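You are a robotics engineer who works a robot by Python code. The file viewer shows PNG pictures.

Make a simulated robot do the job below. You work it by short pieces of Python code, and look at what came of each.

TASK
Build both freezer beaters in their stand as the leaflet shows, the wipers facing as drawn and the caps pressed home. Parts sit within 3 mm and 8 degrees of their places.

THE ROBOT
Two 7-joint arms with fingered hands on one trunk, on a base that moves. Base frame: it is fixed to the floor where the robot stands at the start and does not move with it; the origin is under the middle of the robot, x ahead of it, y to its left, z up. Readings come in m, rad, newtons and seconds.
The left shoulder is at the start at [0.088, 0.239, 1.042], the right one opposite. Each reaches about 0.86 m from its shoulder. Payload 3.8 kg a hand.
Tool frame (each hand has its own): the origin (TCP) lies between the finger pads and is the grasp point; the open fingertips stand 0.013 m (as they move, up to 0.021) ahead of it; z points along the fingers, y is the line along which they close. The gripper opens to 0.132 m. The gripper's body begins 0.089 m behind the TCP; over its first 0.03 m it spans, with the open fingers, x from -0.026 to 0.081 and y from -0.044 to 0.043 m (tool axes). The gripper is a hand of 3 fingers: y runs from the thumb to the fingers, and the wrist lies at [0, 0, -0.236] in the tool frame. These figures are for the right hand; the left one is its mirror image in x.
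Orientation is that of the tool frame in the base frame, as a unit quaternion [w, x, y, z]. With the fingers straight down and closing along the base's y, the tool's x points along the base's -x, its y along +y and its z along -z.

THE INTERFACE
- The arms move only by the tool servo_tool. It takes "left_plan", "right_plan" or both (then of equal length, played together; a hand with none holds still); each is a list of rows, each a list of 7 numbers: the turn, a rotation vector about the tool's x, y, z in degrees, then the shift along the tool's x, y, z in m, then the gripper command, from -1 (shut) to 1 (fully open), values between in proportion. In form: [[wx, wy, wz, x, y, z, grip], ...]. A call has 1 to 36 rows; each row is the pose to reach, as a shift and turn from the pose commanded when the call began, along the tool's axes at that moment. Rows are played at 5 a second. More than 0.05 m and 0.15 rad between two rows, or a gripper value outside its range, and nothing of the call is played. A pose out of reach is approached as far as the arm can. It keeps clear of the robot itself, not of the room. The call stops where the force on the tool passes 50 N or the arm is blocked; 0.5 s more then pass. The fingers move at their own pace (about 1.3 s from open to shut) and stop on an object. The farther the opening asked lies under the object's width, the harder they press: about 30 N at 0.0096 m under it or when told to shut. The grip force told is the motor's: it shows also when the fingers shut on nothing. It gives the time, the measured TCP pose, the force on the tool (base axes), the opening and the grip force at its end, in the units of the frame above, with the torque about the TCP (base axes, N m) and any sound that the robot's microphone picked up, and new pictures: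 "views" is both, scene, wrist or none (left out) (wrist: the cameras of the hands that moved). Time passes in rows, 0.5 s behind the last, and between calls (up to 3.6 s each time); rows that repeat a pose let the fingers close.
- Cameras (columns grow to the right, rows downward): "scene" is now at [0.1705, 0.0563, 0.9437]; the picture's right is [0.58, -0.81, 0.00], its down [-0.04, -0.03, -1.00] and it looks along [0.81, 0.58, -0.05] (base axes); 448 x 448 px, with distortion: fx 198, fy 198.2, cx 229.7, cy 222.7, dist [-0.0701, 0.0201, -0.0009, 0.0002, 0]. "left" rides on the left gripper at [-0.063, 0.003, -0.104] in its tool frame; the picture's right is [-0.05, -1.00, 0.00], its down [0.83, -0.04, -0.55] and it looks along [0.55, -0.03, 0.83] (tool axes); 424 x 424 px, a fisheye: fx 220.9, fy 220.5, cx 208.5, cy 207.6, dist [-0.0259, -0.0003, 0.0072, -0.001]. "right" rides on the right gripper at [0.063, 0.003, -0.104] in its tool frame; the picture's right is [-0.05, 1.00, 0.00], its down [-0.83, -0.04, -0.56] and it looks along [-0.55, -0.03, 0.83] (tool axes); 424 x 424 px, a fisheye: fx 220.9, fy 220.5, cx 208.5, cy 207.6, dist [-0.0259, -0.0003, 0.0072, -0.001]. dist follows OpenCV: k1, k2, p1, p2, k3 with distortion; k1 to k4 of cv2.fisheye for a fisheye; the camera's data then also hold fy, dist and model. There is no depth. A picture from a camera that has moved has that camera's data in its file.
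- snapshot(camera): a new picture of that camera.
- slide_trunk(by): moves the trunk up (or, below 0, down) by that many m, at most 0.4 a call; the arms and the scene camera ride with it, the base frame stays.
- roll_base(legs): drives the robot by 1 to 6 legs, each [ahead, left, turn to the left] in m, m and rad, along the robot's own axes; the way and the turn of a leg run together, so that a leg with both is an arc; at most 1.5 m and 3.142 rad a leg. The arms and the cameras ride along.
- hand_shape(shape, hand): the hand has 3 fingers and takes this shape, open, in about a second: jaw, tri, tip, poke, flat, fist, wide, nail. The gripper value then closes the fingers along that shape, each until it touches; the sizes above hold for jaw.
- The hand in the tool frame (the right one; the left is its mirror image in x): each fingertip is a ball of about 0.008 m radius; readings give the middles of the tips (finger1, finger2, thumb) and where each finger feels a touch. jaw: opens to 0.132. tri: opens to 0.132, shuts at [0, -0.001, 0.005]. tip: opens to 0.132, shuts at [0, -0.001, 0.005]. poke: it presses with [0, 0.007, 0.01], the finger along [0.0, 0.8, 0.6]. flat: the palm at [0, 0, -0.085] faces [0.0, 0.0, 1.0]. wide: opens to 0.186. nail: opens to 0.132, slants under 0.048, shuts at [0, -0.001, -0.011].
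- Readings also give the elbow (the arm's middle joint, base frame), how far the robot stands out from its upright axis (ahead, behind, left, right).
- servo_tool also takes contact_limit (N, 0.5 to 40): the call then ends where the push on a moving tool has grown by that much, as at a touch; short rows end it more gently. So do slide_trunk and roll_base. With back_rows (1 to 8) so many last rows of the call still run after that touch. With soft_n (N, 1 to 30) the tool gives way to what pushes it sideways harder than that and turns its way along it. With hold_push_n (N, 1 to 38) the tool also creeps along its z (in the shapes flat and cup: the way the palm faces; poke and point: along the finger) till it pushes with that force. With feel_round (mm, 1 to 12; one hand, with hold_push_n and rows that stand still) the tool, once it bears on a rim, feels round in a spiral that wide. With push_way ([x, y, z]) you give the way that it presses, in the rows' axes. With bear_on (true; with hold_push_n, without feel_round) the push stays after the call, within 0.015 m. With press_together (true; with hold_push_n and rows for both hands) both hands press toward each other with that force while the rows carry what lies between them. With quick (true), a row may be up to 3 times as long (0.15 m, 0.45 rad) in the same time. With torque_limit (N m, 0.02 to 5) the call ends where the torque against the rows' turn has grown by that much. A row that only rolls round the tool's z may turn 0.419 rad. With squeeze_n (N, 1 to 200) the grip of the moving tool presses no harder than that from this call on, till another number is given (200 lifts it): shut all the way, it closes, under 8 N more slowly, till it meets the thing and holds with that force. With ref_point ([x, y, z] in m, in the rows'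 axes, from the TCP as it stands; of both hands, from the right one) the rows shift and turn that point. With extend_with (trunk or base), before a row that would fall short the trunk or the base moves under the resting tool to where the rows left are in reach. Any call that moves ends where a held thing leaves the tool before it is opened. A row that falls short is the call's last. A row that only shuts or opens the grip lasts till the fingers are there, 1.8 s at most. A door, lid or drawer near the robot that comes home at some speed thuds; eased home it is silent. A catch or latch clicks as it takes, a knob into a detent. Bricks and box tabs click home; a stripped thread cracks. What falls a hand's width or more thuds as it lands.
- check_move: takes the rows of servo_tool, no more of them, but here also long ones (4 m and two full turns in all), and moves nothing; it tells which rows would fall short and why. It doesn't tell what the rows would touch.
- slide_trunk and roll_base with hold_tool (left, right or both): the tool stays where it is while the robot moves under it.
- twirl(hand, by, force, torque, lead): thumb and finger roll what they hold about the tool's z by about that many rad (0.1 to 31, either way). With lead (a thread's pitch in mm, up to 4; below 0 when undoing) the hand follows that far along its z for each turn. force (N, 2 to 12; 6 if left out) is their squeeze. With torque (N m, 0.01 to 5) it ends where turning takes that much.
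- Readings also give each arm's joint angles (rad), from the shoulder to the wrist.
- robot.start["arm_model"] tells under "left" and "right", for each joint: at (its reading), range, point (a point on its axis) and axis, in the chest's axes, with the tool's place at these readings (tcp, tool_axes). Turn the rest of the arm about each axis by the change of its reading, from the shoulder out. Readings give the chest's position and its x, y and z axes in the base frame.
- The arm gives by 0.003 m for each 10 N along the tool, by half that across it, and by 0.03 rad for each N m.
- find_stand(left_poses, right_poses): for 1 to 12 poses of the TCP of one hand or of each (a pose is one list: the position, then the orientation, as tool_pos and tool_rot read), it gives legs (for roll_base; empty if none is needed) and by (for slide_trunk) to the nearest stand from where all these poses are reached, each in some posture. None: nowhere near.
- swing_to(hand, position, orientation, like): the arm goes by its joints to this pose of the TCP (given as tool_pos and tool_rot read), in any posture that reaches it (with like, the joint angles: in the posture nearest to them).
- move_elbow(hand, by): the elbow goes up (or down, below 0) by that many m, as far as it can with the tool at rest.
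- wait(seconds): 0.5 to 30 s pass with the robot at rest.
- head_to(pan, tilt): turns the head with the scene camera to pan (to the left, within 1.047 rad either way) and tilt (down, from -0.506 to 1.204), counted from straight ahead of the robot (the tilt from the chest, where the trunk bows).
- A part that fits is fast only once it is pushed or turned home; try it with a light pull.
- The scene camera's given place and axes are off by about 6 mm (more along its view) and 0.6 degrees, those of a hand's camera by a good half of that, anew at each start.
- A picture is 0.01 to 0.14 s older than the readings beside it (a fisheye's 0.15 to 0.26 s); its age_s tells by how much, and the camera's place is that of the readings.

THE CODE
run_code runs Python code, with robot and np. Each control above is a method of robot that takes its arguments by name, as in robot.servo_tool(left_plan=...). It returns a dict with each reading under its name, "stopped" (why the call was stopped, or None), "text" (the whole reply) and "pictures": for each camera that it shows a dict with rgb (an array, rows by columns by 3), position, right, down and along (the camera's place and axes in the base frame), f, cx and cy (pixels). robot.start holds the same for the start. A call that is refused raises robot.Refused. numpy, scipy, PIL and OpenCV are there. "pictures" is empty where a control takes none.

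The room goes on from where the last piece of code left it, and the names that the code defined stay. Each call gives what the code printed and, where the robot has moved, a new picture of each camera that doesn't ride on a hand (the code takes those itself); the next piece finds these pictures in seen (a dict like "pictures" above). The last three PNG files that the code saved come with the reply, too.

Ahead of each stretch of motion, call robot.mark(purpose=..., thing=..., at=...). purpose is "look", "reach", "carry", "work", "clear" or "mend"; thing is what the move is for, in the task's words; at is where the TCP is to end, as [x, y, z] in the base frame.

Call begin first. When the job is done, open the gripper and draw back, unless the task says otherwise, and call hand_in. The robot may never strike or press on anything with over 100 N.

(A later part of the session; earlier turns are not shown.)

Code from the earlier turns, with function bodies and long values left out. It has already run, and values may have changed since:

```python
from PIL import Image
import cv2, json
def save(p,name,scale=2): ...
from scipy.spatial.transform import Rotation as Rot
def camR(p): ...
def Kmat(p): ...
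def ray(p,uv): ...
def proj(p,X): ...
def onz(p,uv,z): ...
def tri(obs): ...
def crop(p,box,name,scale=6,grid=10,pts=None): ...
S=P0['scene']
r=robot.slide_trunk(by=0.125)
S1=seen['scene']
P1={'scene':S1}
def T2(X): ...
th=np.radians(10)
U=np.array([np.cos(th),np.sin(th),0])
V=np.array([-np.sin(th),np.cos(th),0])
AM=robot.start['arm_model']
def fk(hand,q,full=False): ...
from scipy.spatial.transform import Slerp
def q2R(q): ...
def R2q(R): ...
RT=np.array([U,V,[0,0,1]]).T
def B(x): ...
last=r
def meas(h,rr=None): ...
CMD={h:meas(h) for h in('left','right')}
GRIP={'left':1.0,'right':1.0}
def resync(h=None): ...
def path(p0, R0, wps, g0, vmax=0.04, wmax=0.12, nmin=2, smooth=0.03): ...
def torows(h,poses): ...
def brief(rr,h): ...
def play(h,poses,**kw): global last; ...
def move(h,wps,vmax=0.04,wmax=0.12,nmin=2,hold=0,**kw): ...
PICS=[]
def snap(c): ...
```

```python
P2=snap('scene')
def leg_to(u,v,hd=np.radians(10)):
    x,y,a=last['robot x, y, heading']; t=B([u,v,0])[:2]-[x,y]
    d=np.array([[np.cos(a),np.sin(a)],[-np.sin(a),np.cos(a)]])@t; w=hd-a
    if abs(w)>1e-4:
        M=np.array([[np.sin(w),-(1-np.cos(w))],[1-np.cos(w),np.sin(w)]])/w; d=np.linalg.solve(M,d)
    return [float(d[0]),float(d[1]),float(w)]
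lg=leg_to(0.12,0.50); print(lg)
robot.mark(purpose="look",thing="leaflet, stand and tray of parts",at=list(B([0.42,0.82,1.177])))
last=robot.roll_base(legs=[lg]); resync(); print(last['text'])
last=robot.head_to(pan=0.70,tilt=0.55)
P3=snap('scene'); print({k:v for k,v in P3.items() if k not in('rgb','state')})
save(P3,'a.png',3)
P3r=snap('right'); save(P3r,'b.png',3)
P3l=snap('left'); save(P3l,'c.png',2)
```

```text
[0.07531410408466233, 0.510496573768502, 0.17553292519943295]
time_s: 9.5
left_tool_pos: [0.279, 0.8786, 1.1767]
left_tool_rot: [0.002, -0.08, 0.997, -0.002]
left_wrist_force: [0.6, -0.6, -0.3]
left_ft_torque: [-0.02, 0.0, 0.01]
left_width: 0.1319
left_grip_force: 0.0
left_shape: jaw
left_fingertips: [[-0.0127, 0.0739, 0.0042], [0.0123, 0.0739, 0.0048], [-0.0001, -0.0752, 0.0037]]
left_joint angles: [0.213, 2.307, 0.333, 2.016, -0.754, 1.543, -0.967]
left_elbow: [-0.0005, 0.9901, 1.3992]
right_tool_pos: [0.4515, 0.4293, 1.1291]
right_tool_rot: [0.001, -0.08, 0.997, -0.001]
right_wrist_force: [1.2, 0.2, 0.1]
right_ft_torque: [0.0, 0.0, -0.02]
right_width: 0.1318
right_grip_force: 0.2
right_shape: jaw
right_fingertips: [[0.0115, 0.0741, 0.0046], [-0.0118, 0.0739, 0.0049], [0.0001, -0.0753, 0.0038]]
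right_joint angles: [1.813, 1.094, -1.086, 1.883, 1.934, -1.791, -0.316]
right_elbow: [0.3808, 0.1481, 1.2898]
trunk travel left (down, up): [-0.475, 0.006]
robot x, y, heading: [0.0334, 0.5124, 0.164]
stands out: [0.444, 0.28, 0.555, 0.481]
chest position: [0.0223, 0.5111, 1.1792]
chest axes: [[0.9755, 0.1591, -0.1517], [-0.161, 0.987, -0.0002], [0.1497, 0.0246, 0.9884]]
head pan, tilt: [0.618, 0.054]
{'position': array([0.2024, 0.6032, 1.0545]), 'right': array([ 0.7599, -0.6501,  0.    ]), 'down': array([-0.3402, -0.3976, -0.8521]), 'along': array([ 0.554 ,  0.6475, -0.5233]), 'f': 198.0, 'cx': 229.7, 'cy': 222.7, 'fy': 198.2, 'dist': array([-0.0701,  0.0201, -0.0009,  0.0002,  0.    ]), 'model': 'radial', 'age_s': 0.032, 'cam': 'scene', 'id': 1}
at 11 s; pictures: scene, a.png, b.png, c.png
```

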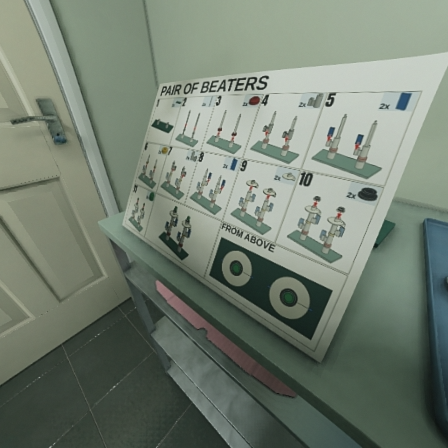

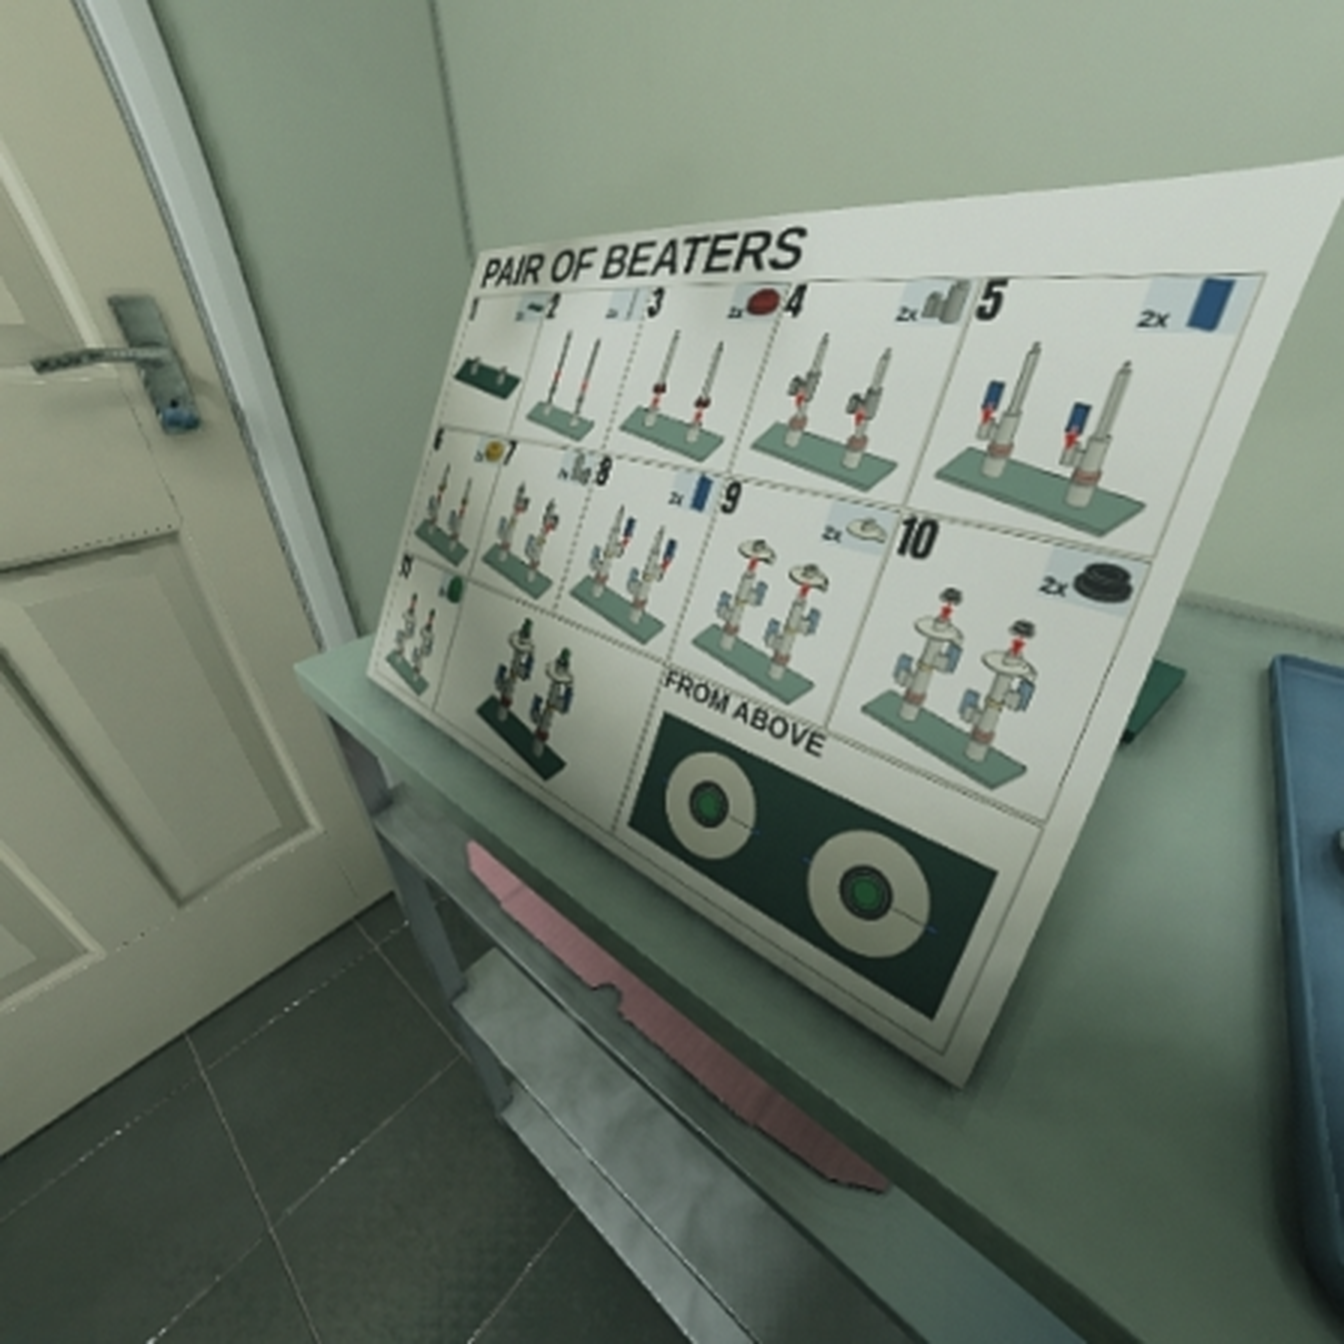

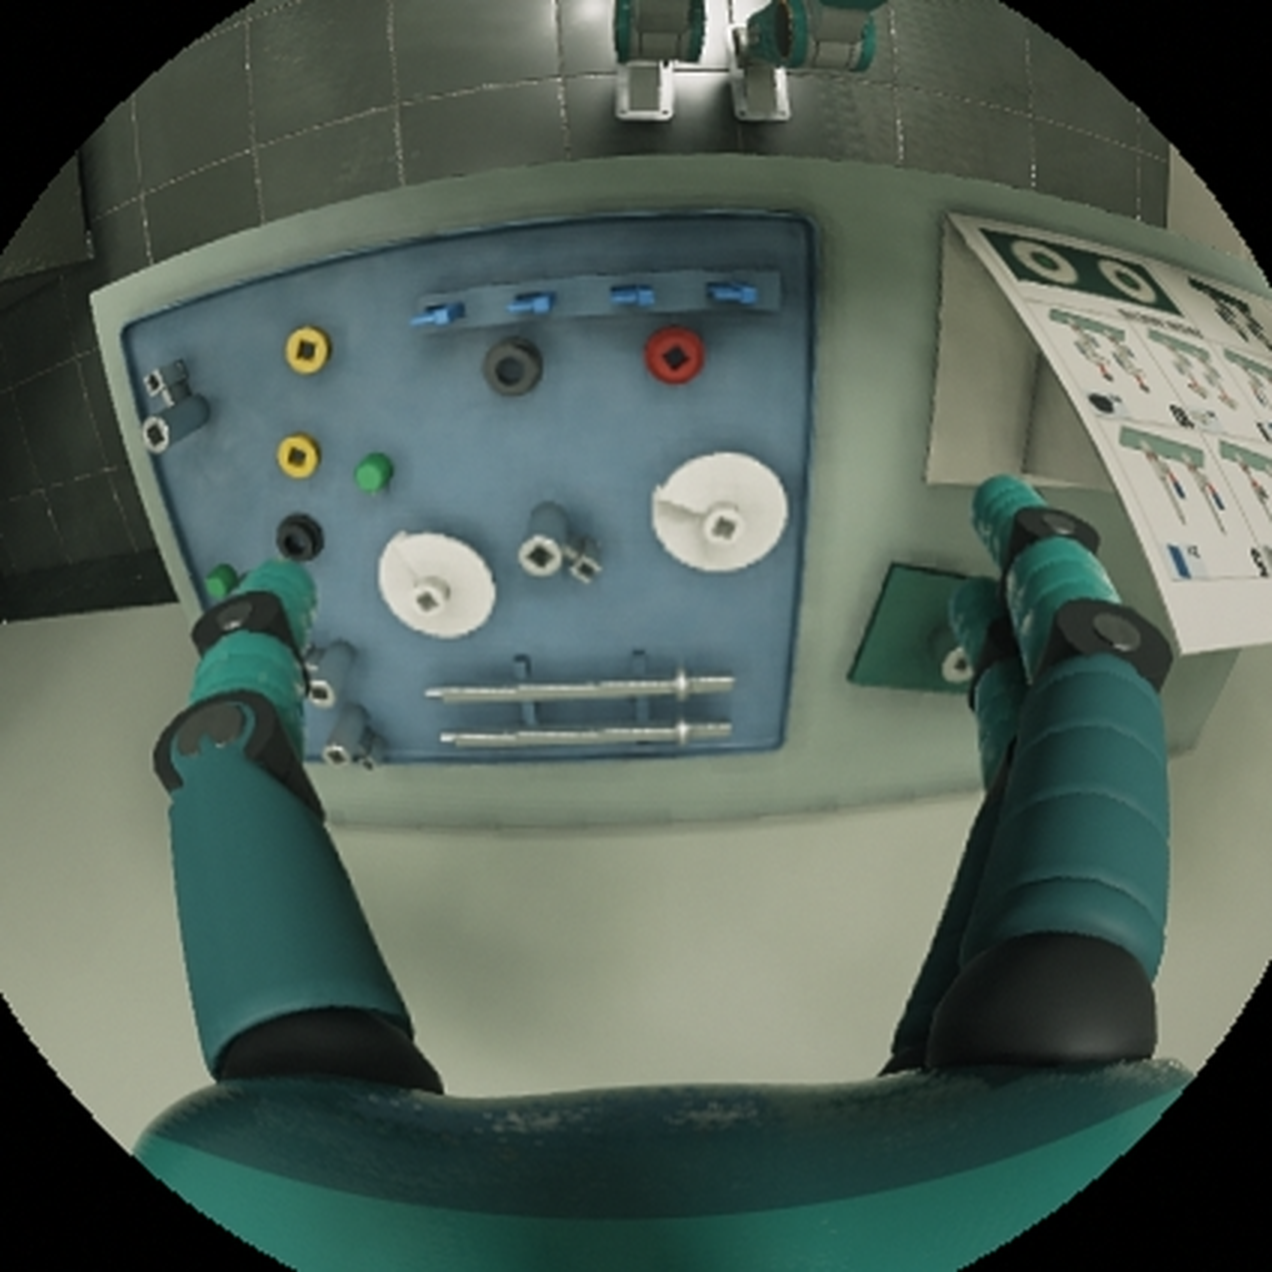

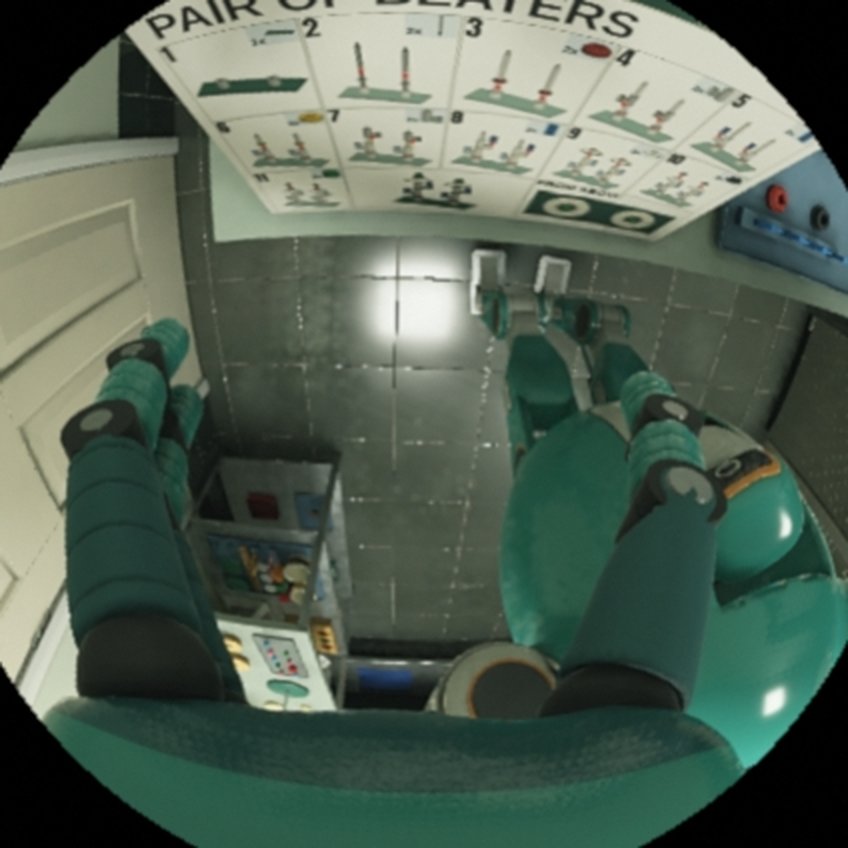

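```python
def snapavg(c,n=6):
    p=snap(c); a=p['rgb'].astype(float)
    for i in range(n-1): a+=robot.snapshot(camera=c)['pictures'][c]['rgb']
    p['rgb']=np.clip(a/n+.5,0,255).astype(np.uint8); return p
P3=snapavg('scene',10); P3l=snapavg('left',10); P3r=snapavg('right',10)
def rect(p,O,ex,ey,W,H,res):
    xs=np.arange(0,W,res); ys=np.arange(0,H,res)
    X=O+xs[None,:,None]*ex+ys[:,None,None]*ey
    uv=proj(p,X).astype(np.float32)
    return cv2.remap(p['rgb'],uv[...,0],uv[...,1],cv2.INTER_LANCZOS4)
TL=B([0.575,0.965,1.088]);TR=B([0.577,0.545,1.088]);BL=B([0.428,0.965,0.827])
ex=(TR-TL)/np.linalg.norm(TR-TL); ey=(BL-TL); ey-=ex*(ey@ex); ey/=np.linalg.norm(ey)
O=TL-0.01*ex-0.01*ey
im=rect(P3,O,ex,ey,0.44,0.32,0.00028); Image.fromarray(im).save('a.png')
im=rect(P3l,O,ex,ey,0.44,0.32,0.00028); Image.fromarray(im).save('b.png')
crop(P3r,(130,170,280,265),'c.png',10)
```

```text
at 11 s; pictures: a.png, b.png, c.png
```

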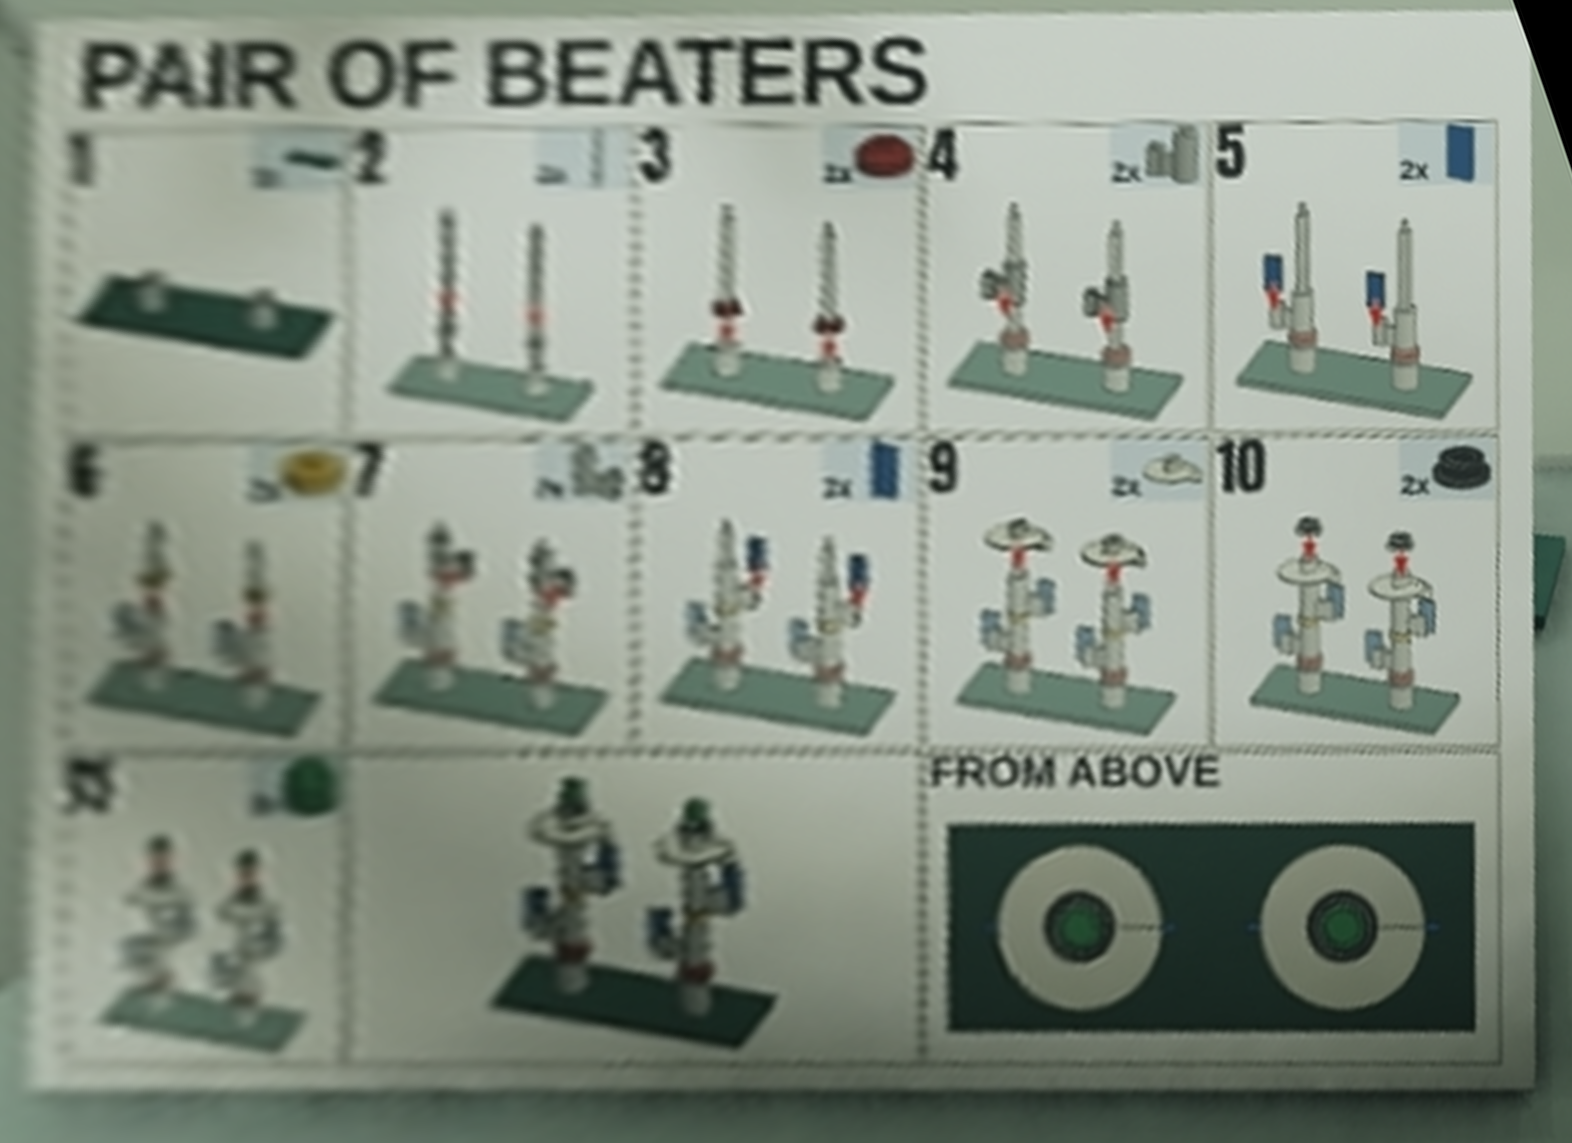

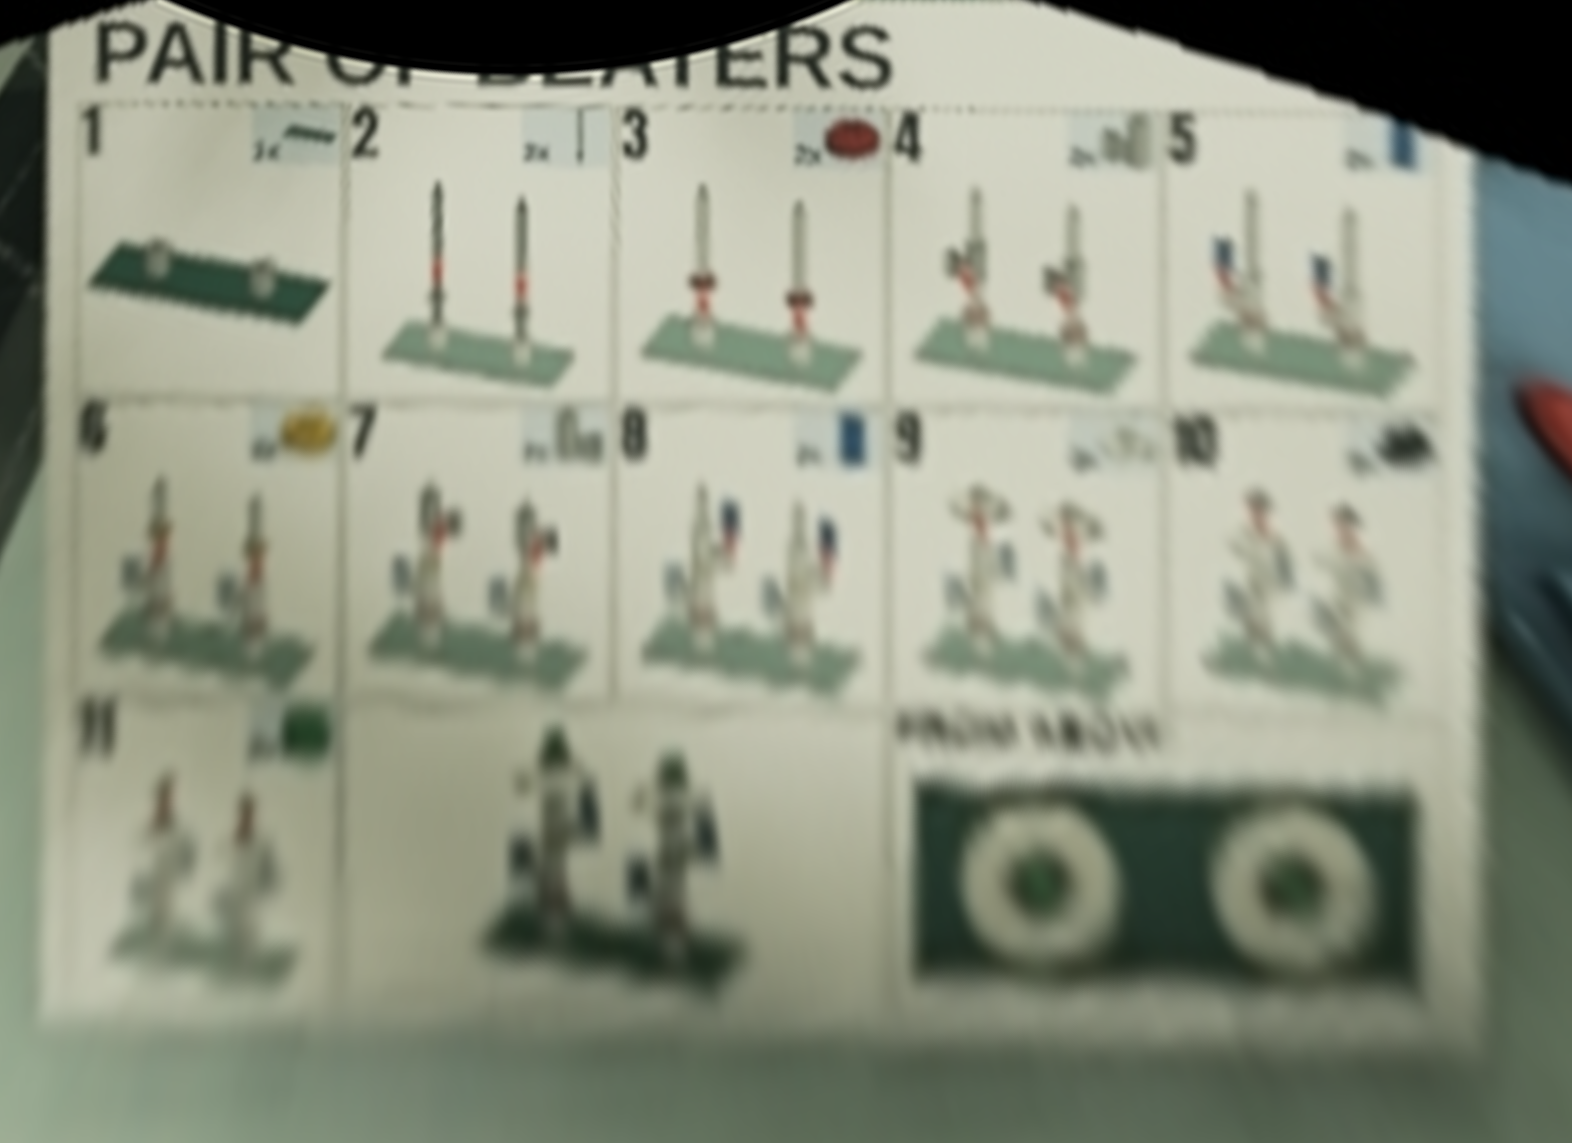

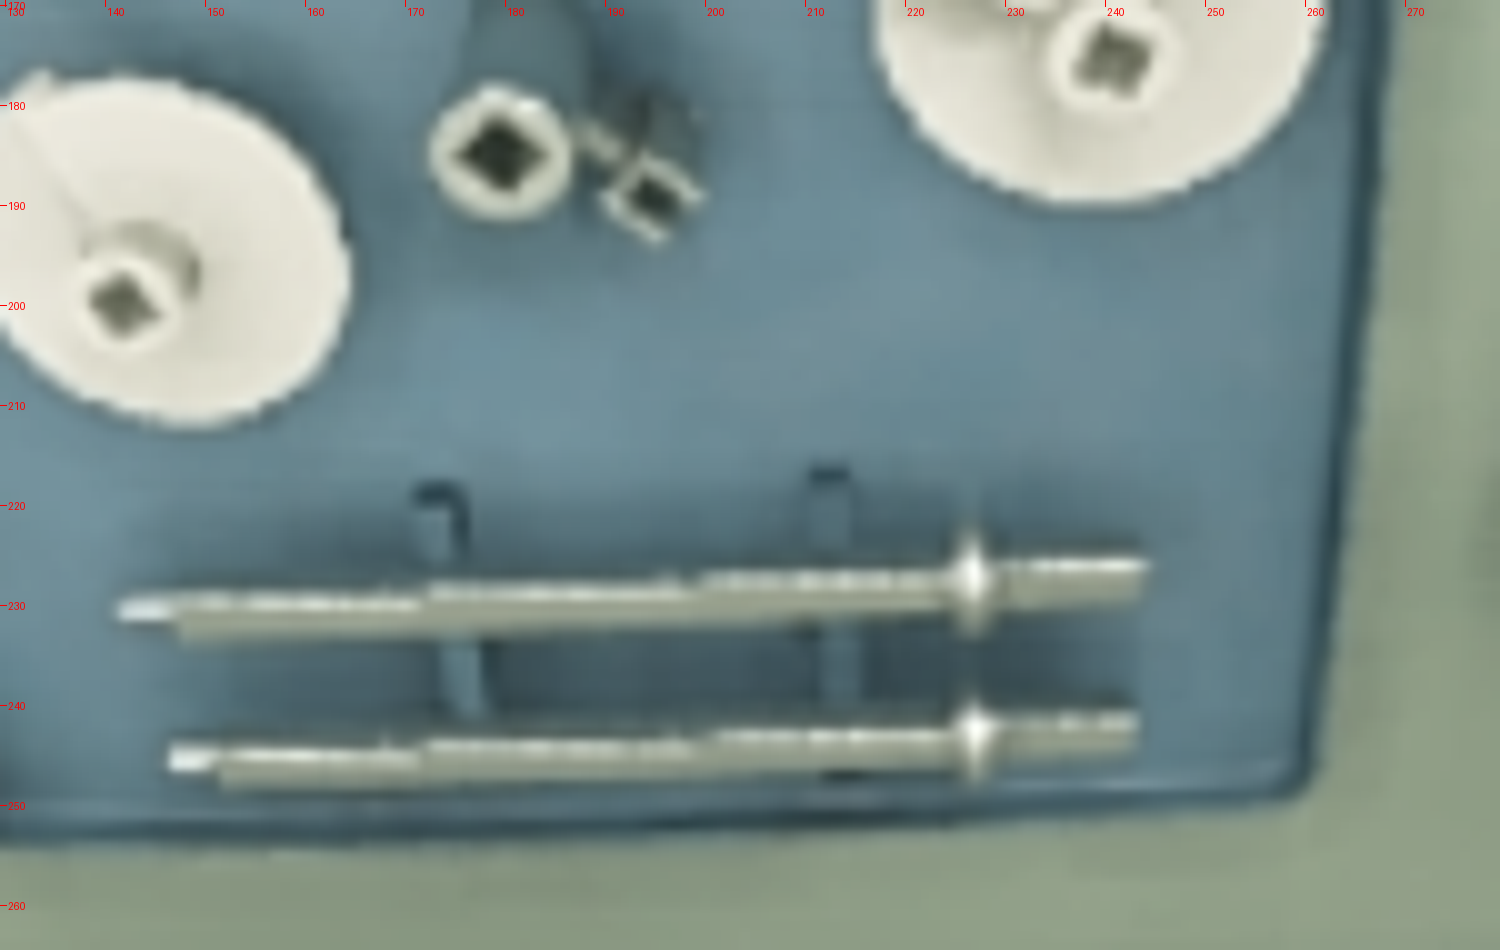

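```python
robot.mark(purpose="look",thing="parts in the tray",at=last['right_tool_pos'])
last=robot.head_to(pan=-0.30,tilt=0.55)
P4=snapavg('scene',10); print({k:v for k,v in P4.items() if k not in('rgb','state')})
save(P4,'a.png',3)
im=rect(P3,O+0.26*ex+0.12*ey,ex,ey,0.17,0.19,0.00015); Image.fromarray(im).save('b.png')
im=rect(P3,O+0.17*ex+0.03*ey,ex,ey,0.26,0.1,0.00016); Image.fromarray(im).save('c.png')
```

```text
{'position': array([0.2347, 0.5183, 1.0545]), 'right': array([-0.1369, -0.9906,  0.    ]), 'down': array([-0.5185,  0.0716, -0.8521]), 'along': array([ 0.8441, -0.1166, -0.5234]), 'f': 198.0, 'cx': 229.7, 'cy': 222.7, 'fy': 198.2, 'dist': array([-0.0701,  0.0201, -0.0009,  0.0002,  0.    ]), 'model': 'radial', 'age_s': 0.042, 'cam': 'scene', 'id': 7}
at 13 s; pictures: scene, a.png, b.png, c.png
```

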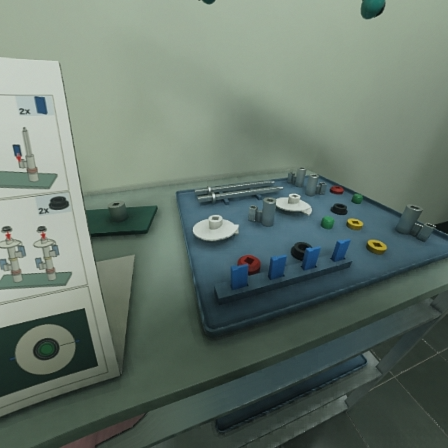

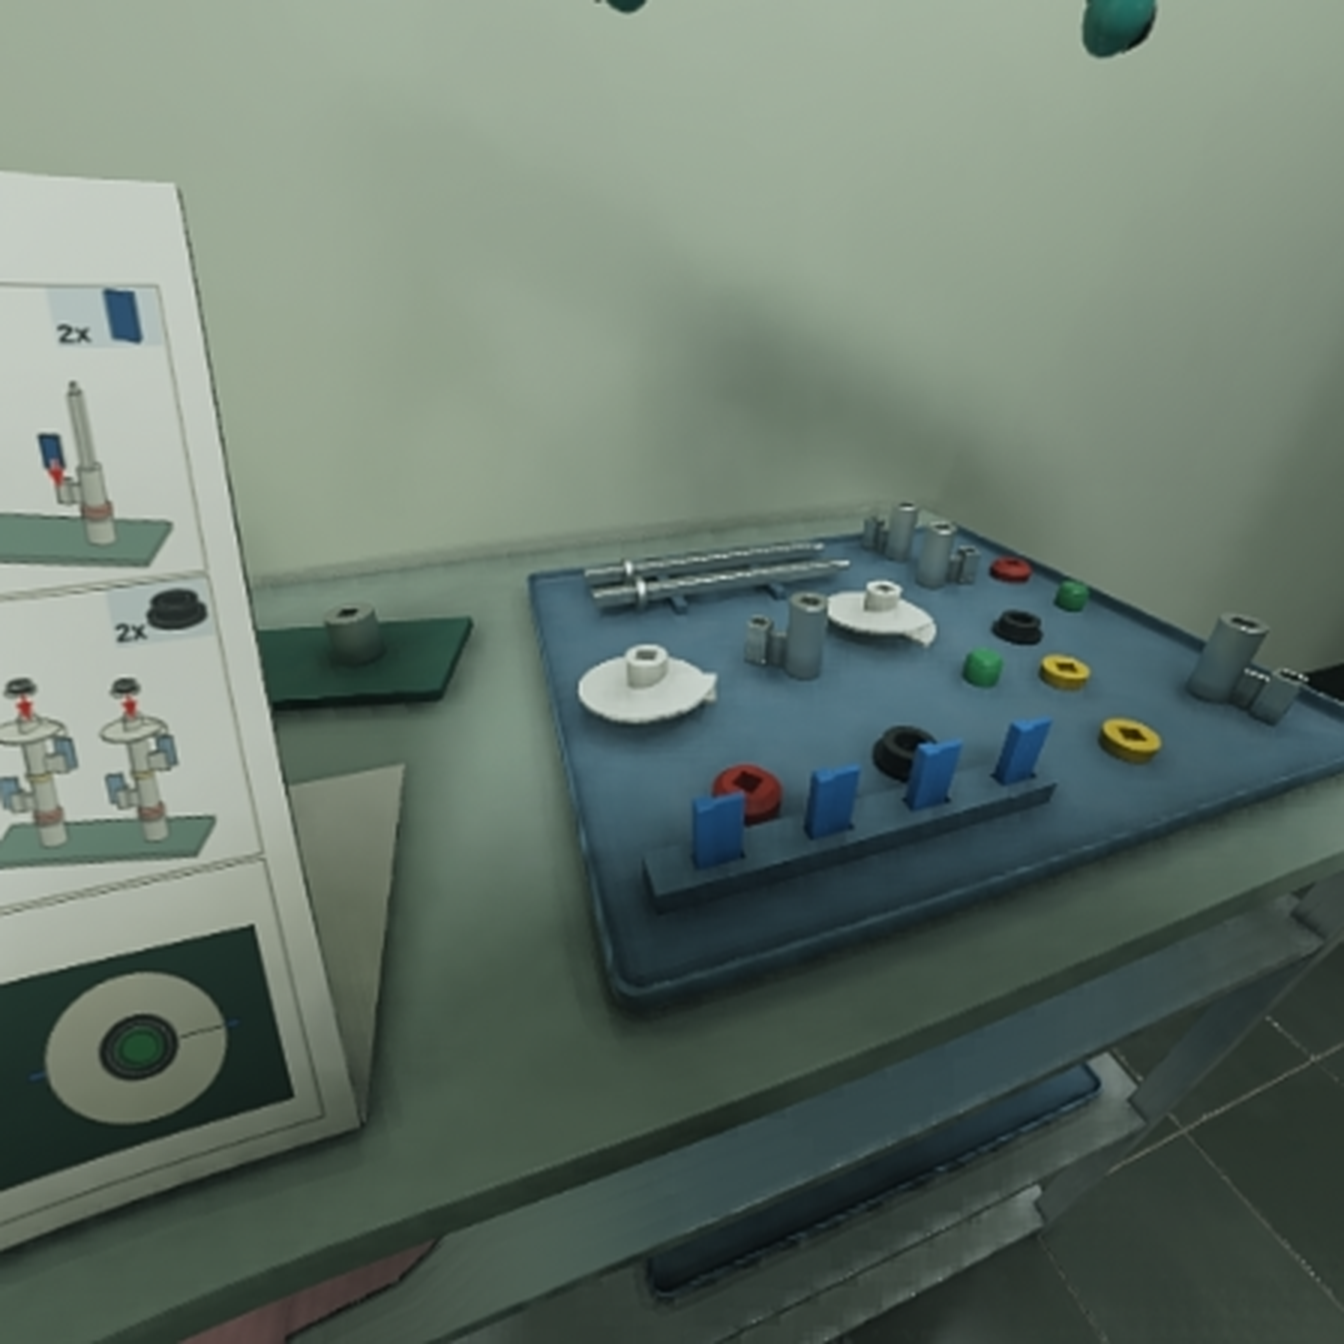

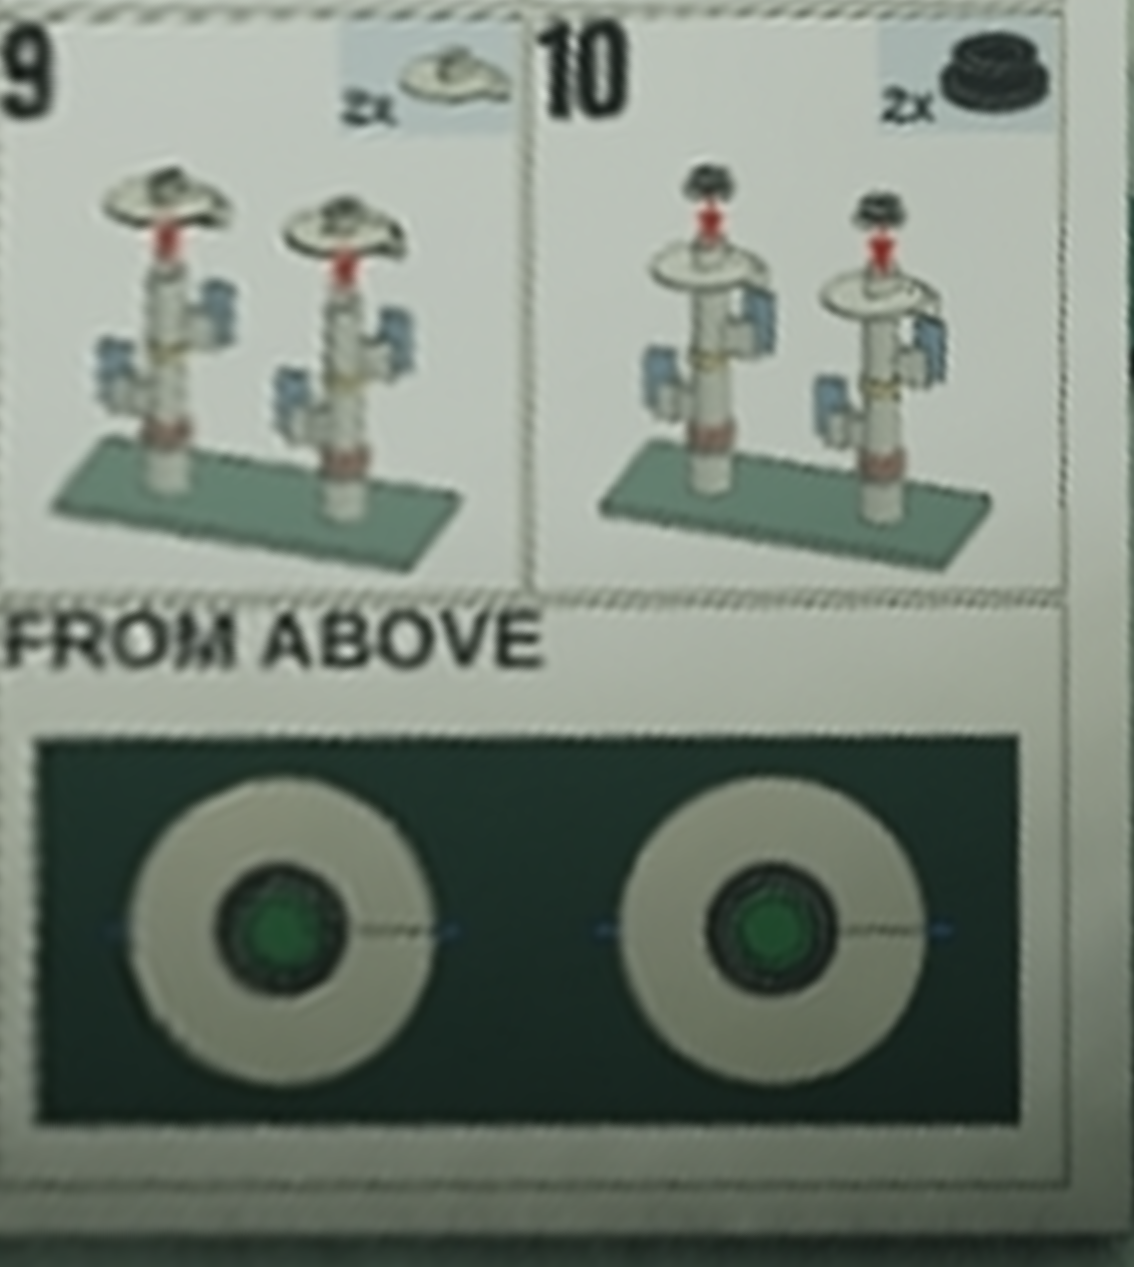

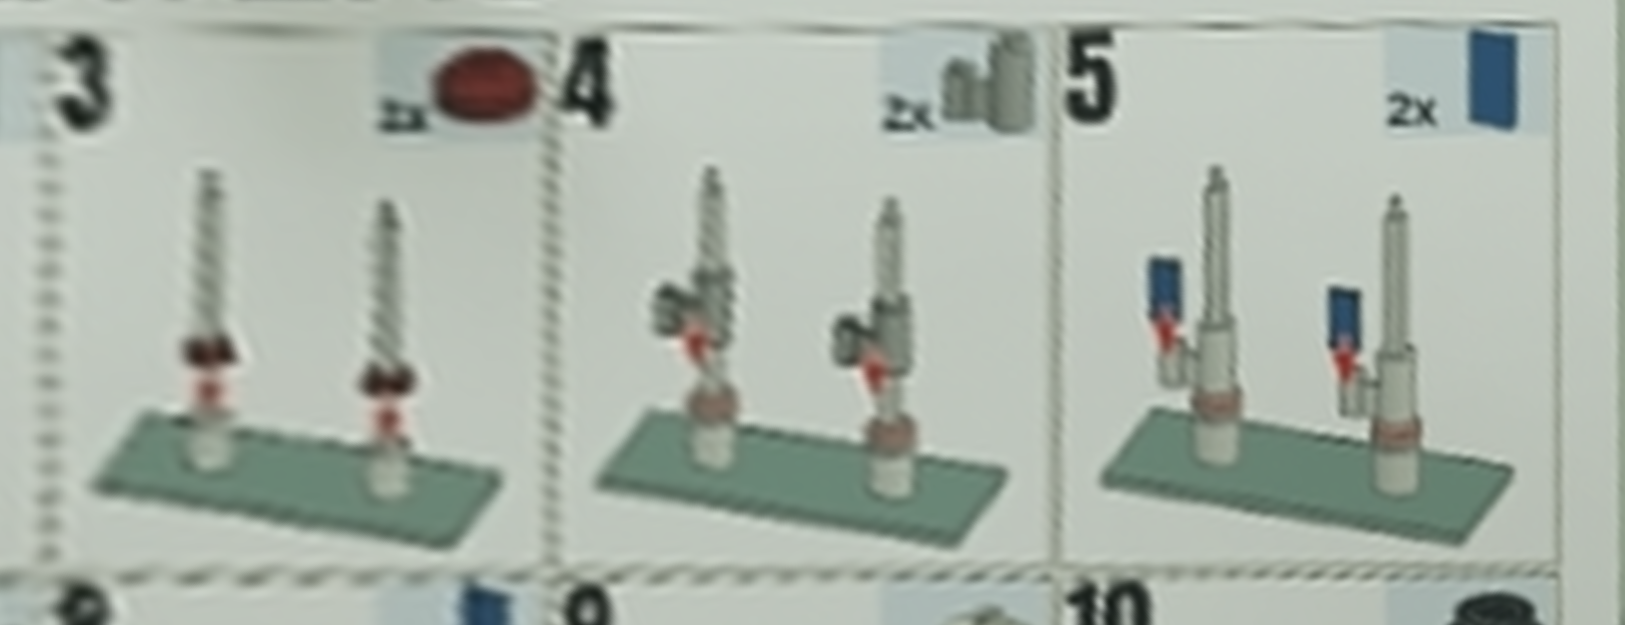

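```python
crop(P4,(180,160,330,300),'a.png',9)
crop(P4,(300,160,448,270),'b.png',9)
crop(P3r,(35,85,185,265),'c.png',8)
```

```text
at 13 s; pictures: a.png, b.png, c.png
```

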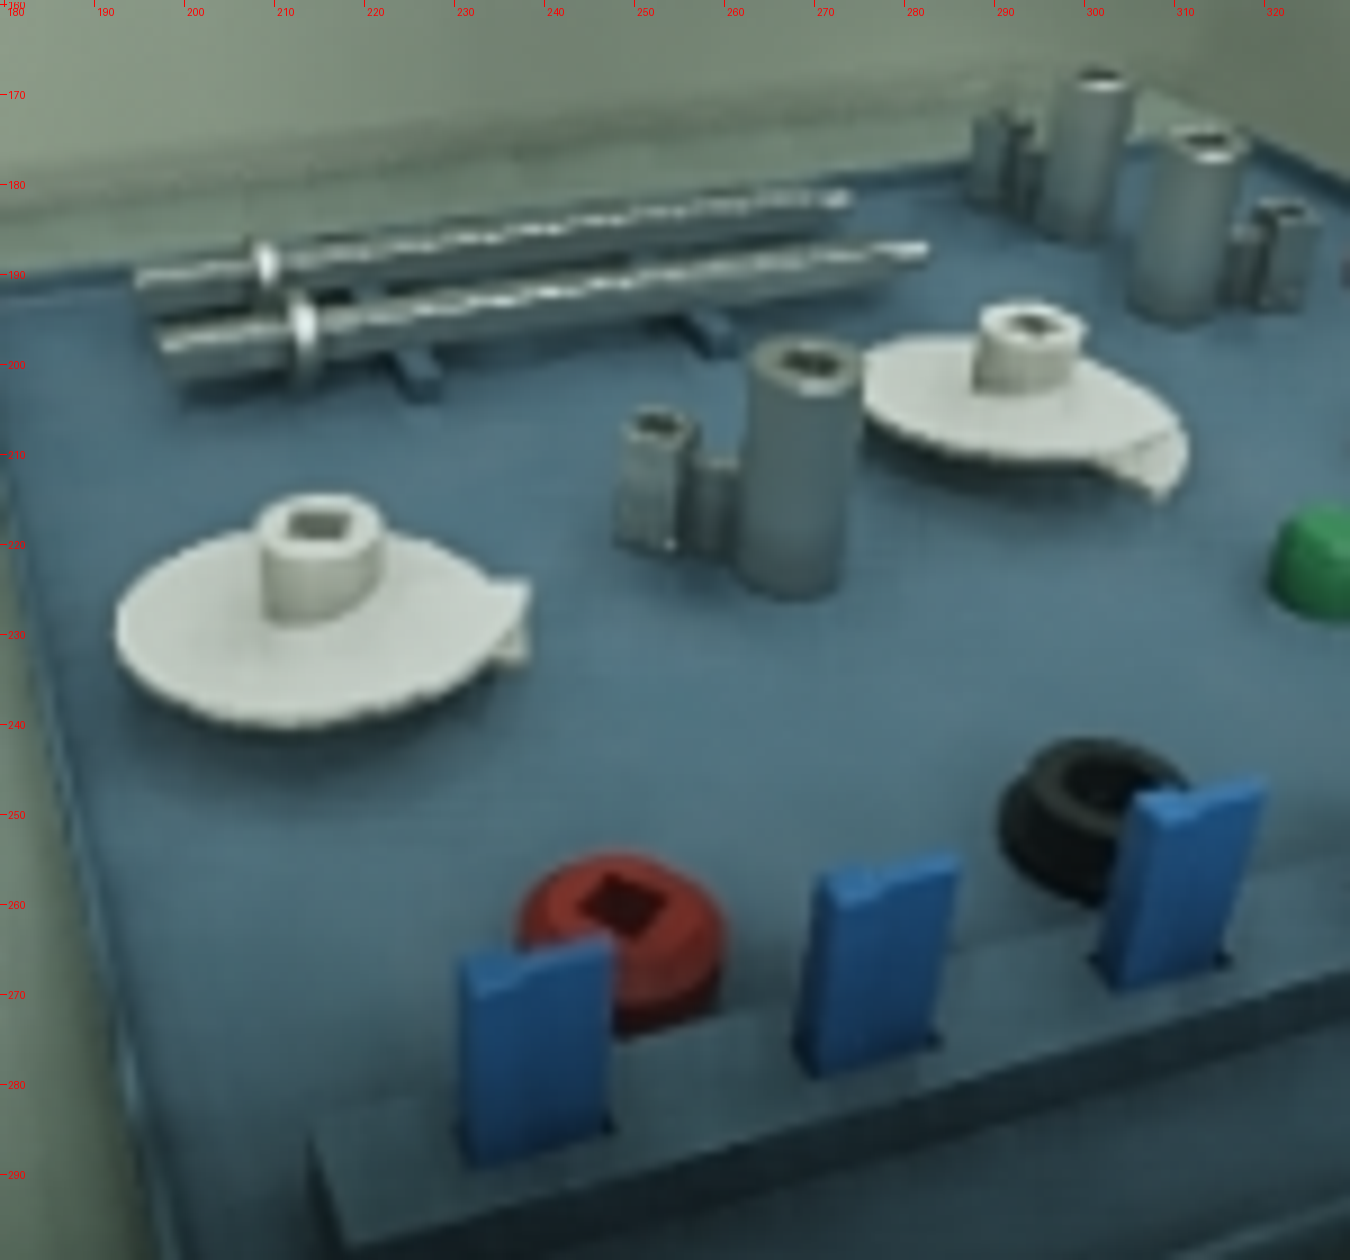

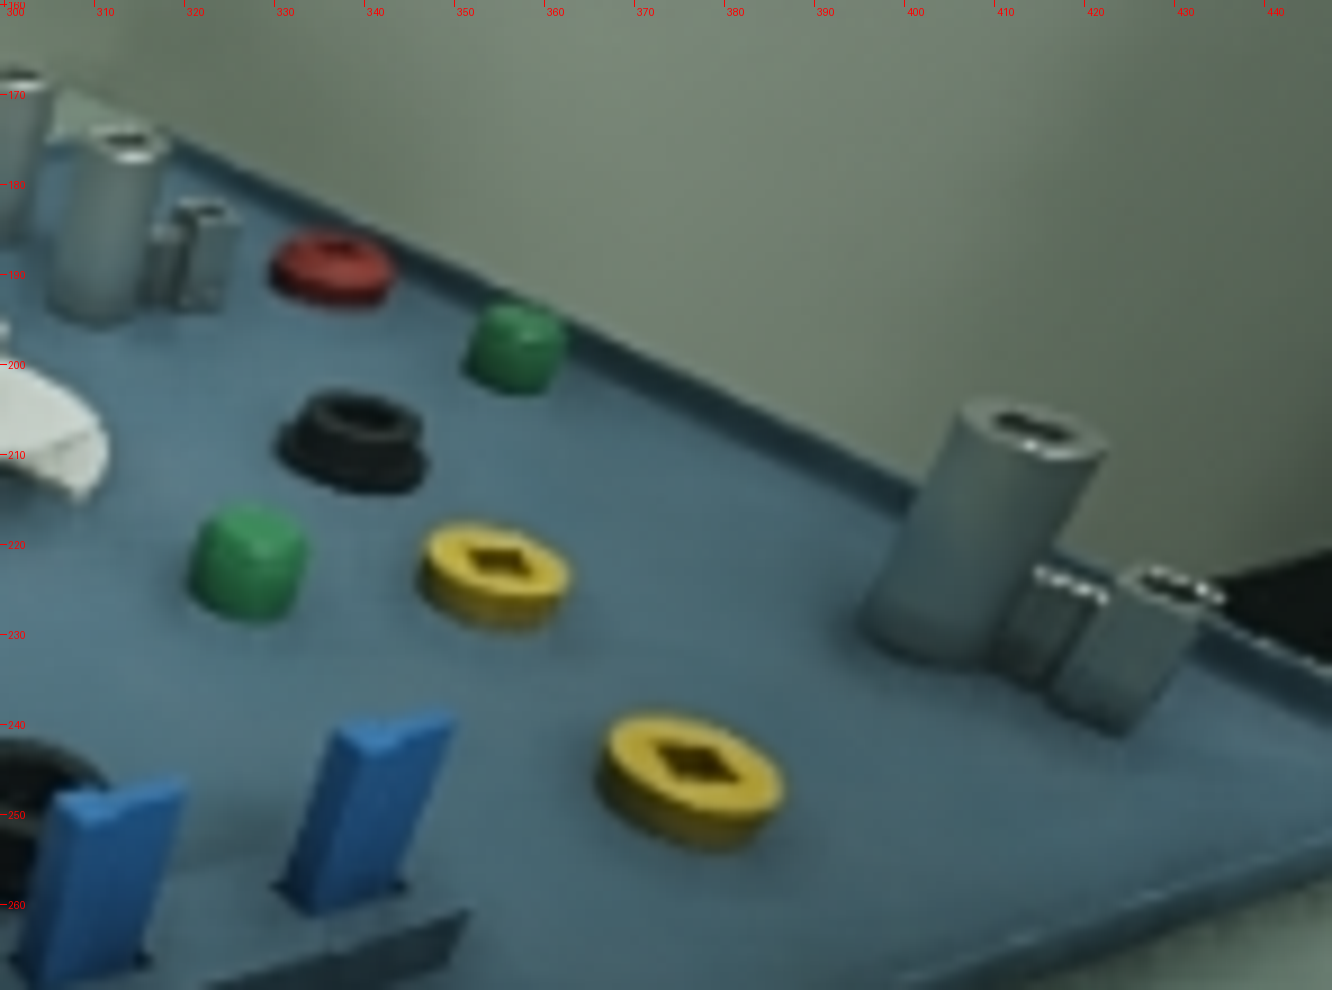

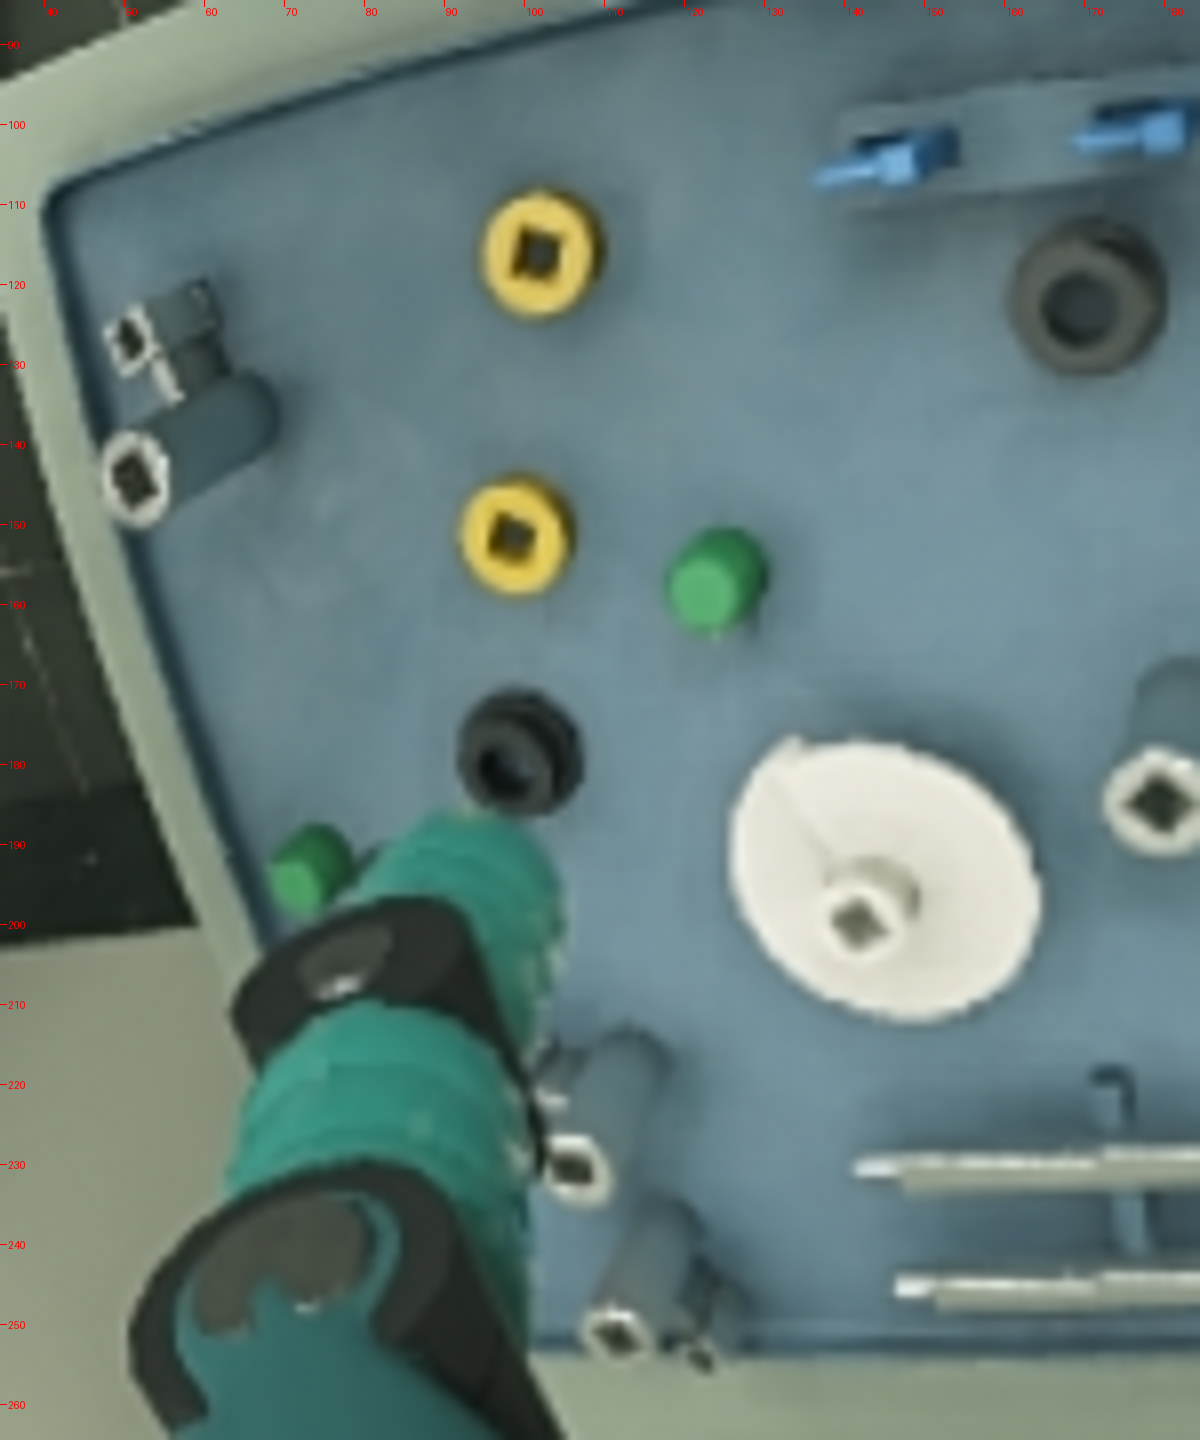

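```python
crop(P3r,(160,60,340,240),'a.png',8)
crop(P1['right'],(190,95,424,285),'b.png',6)
crop(P4,(70,185,170,245),'c.png',12)
```

```text
at 13 s; pictures: a.png, b.png, c.png
```

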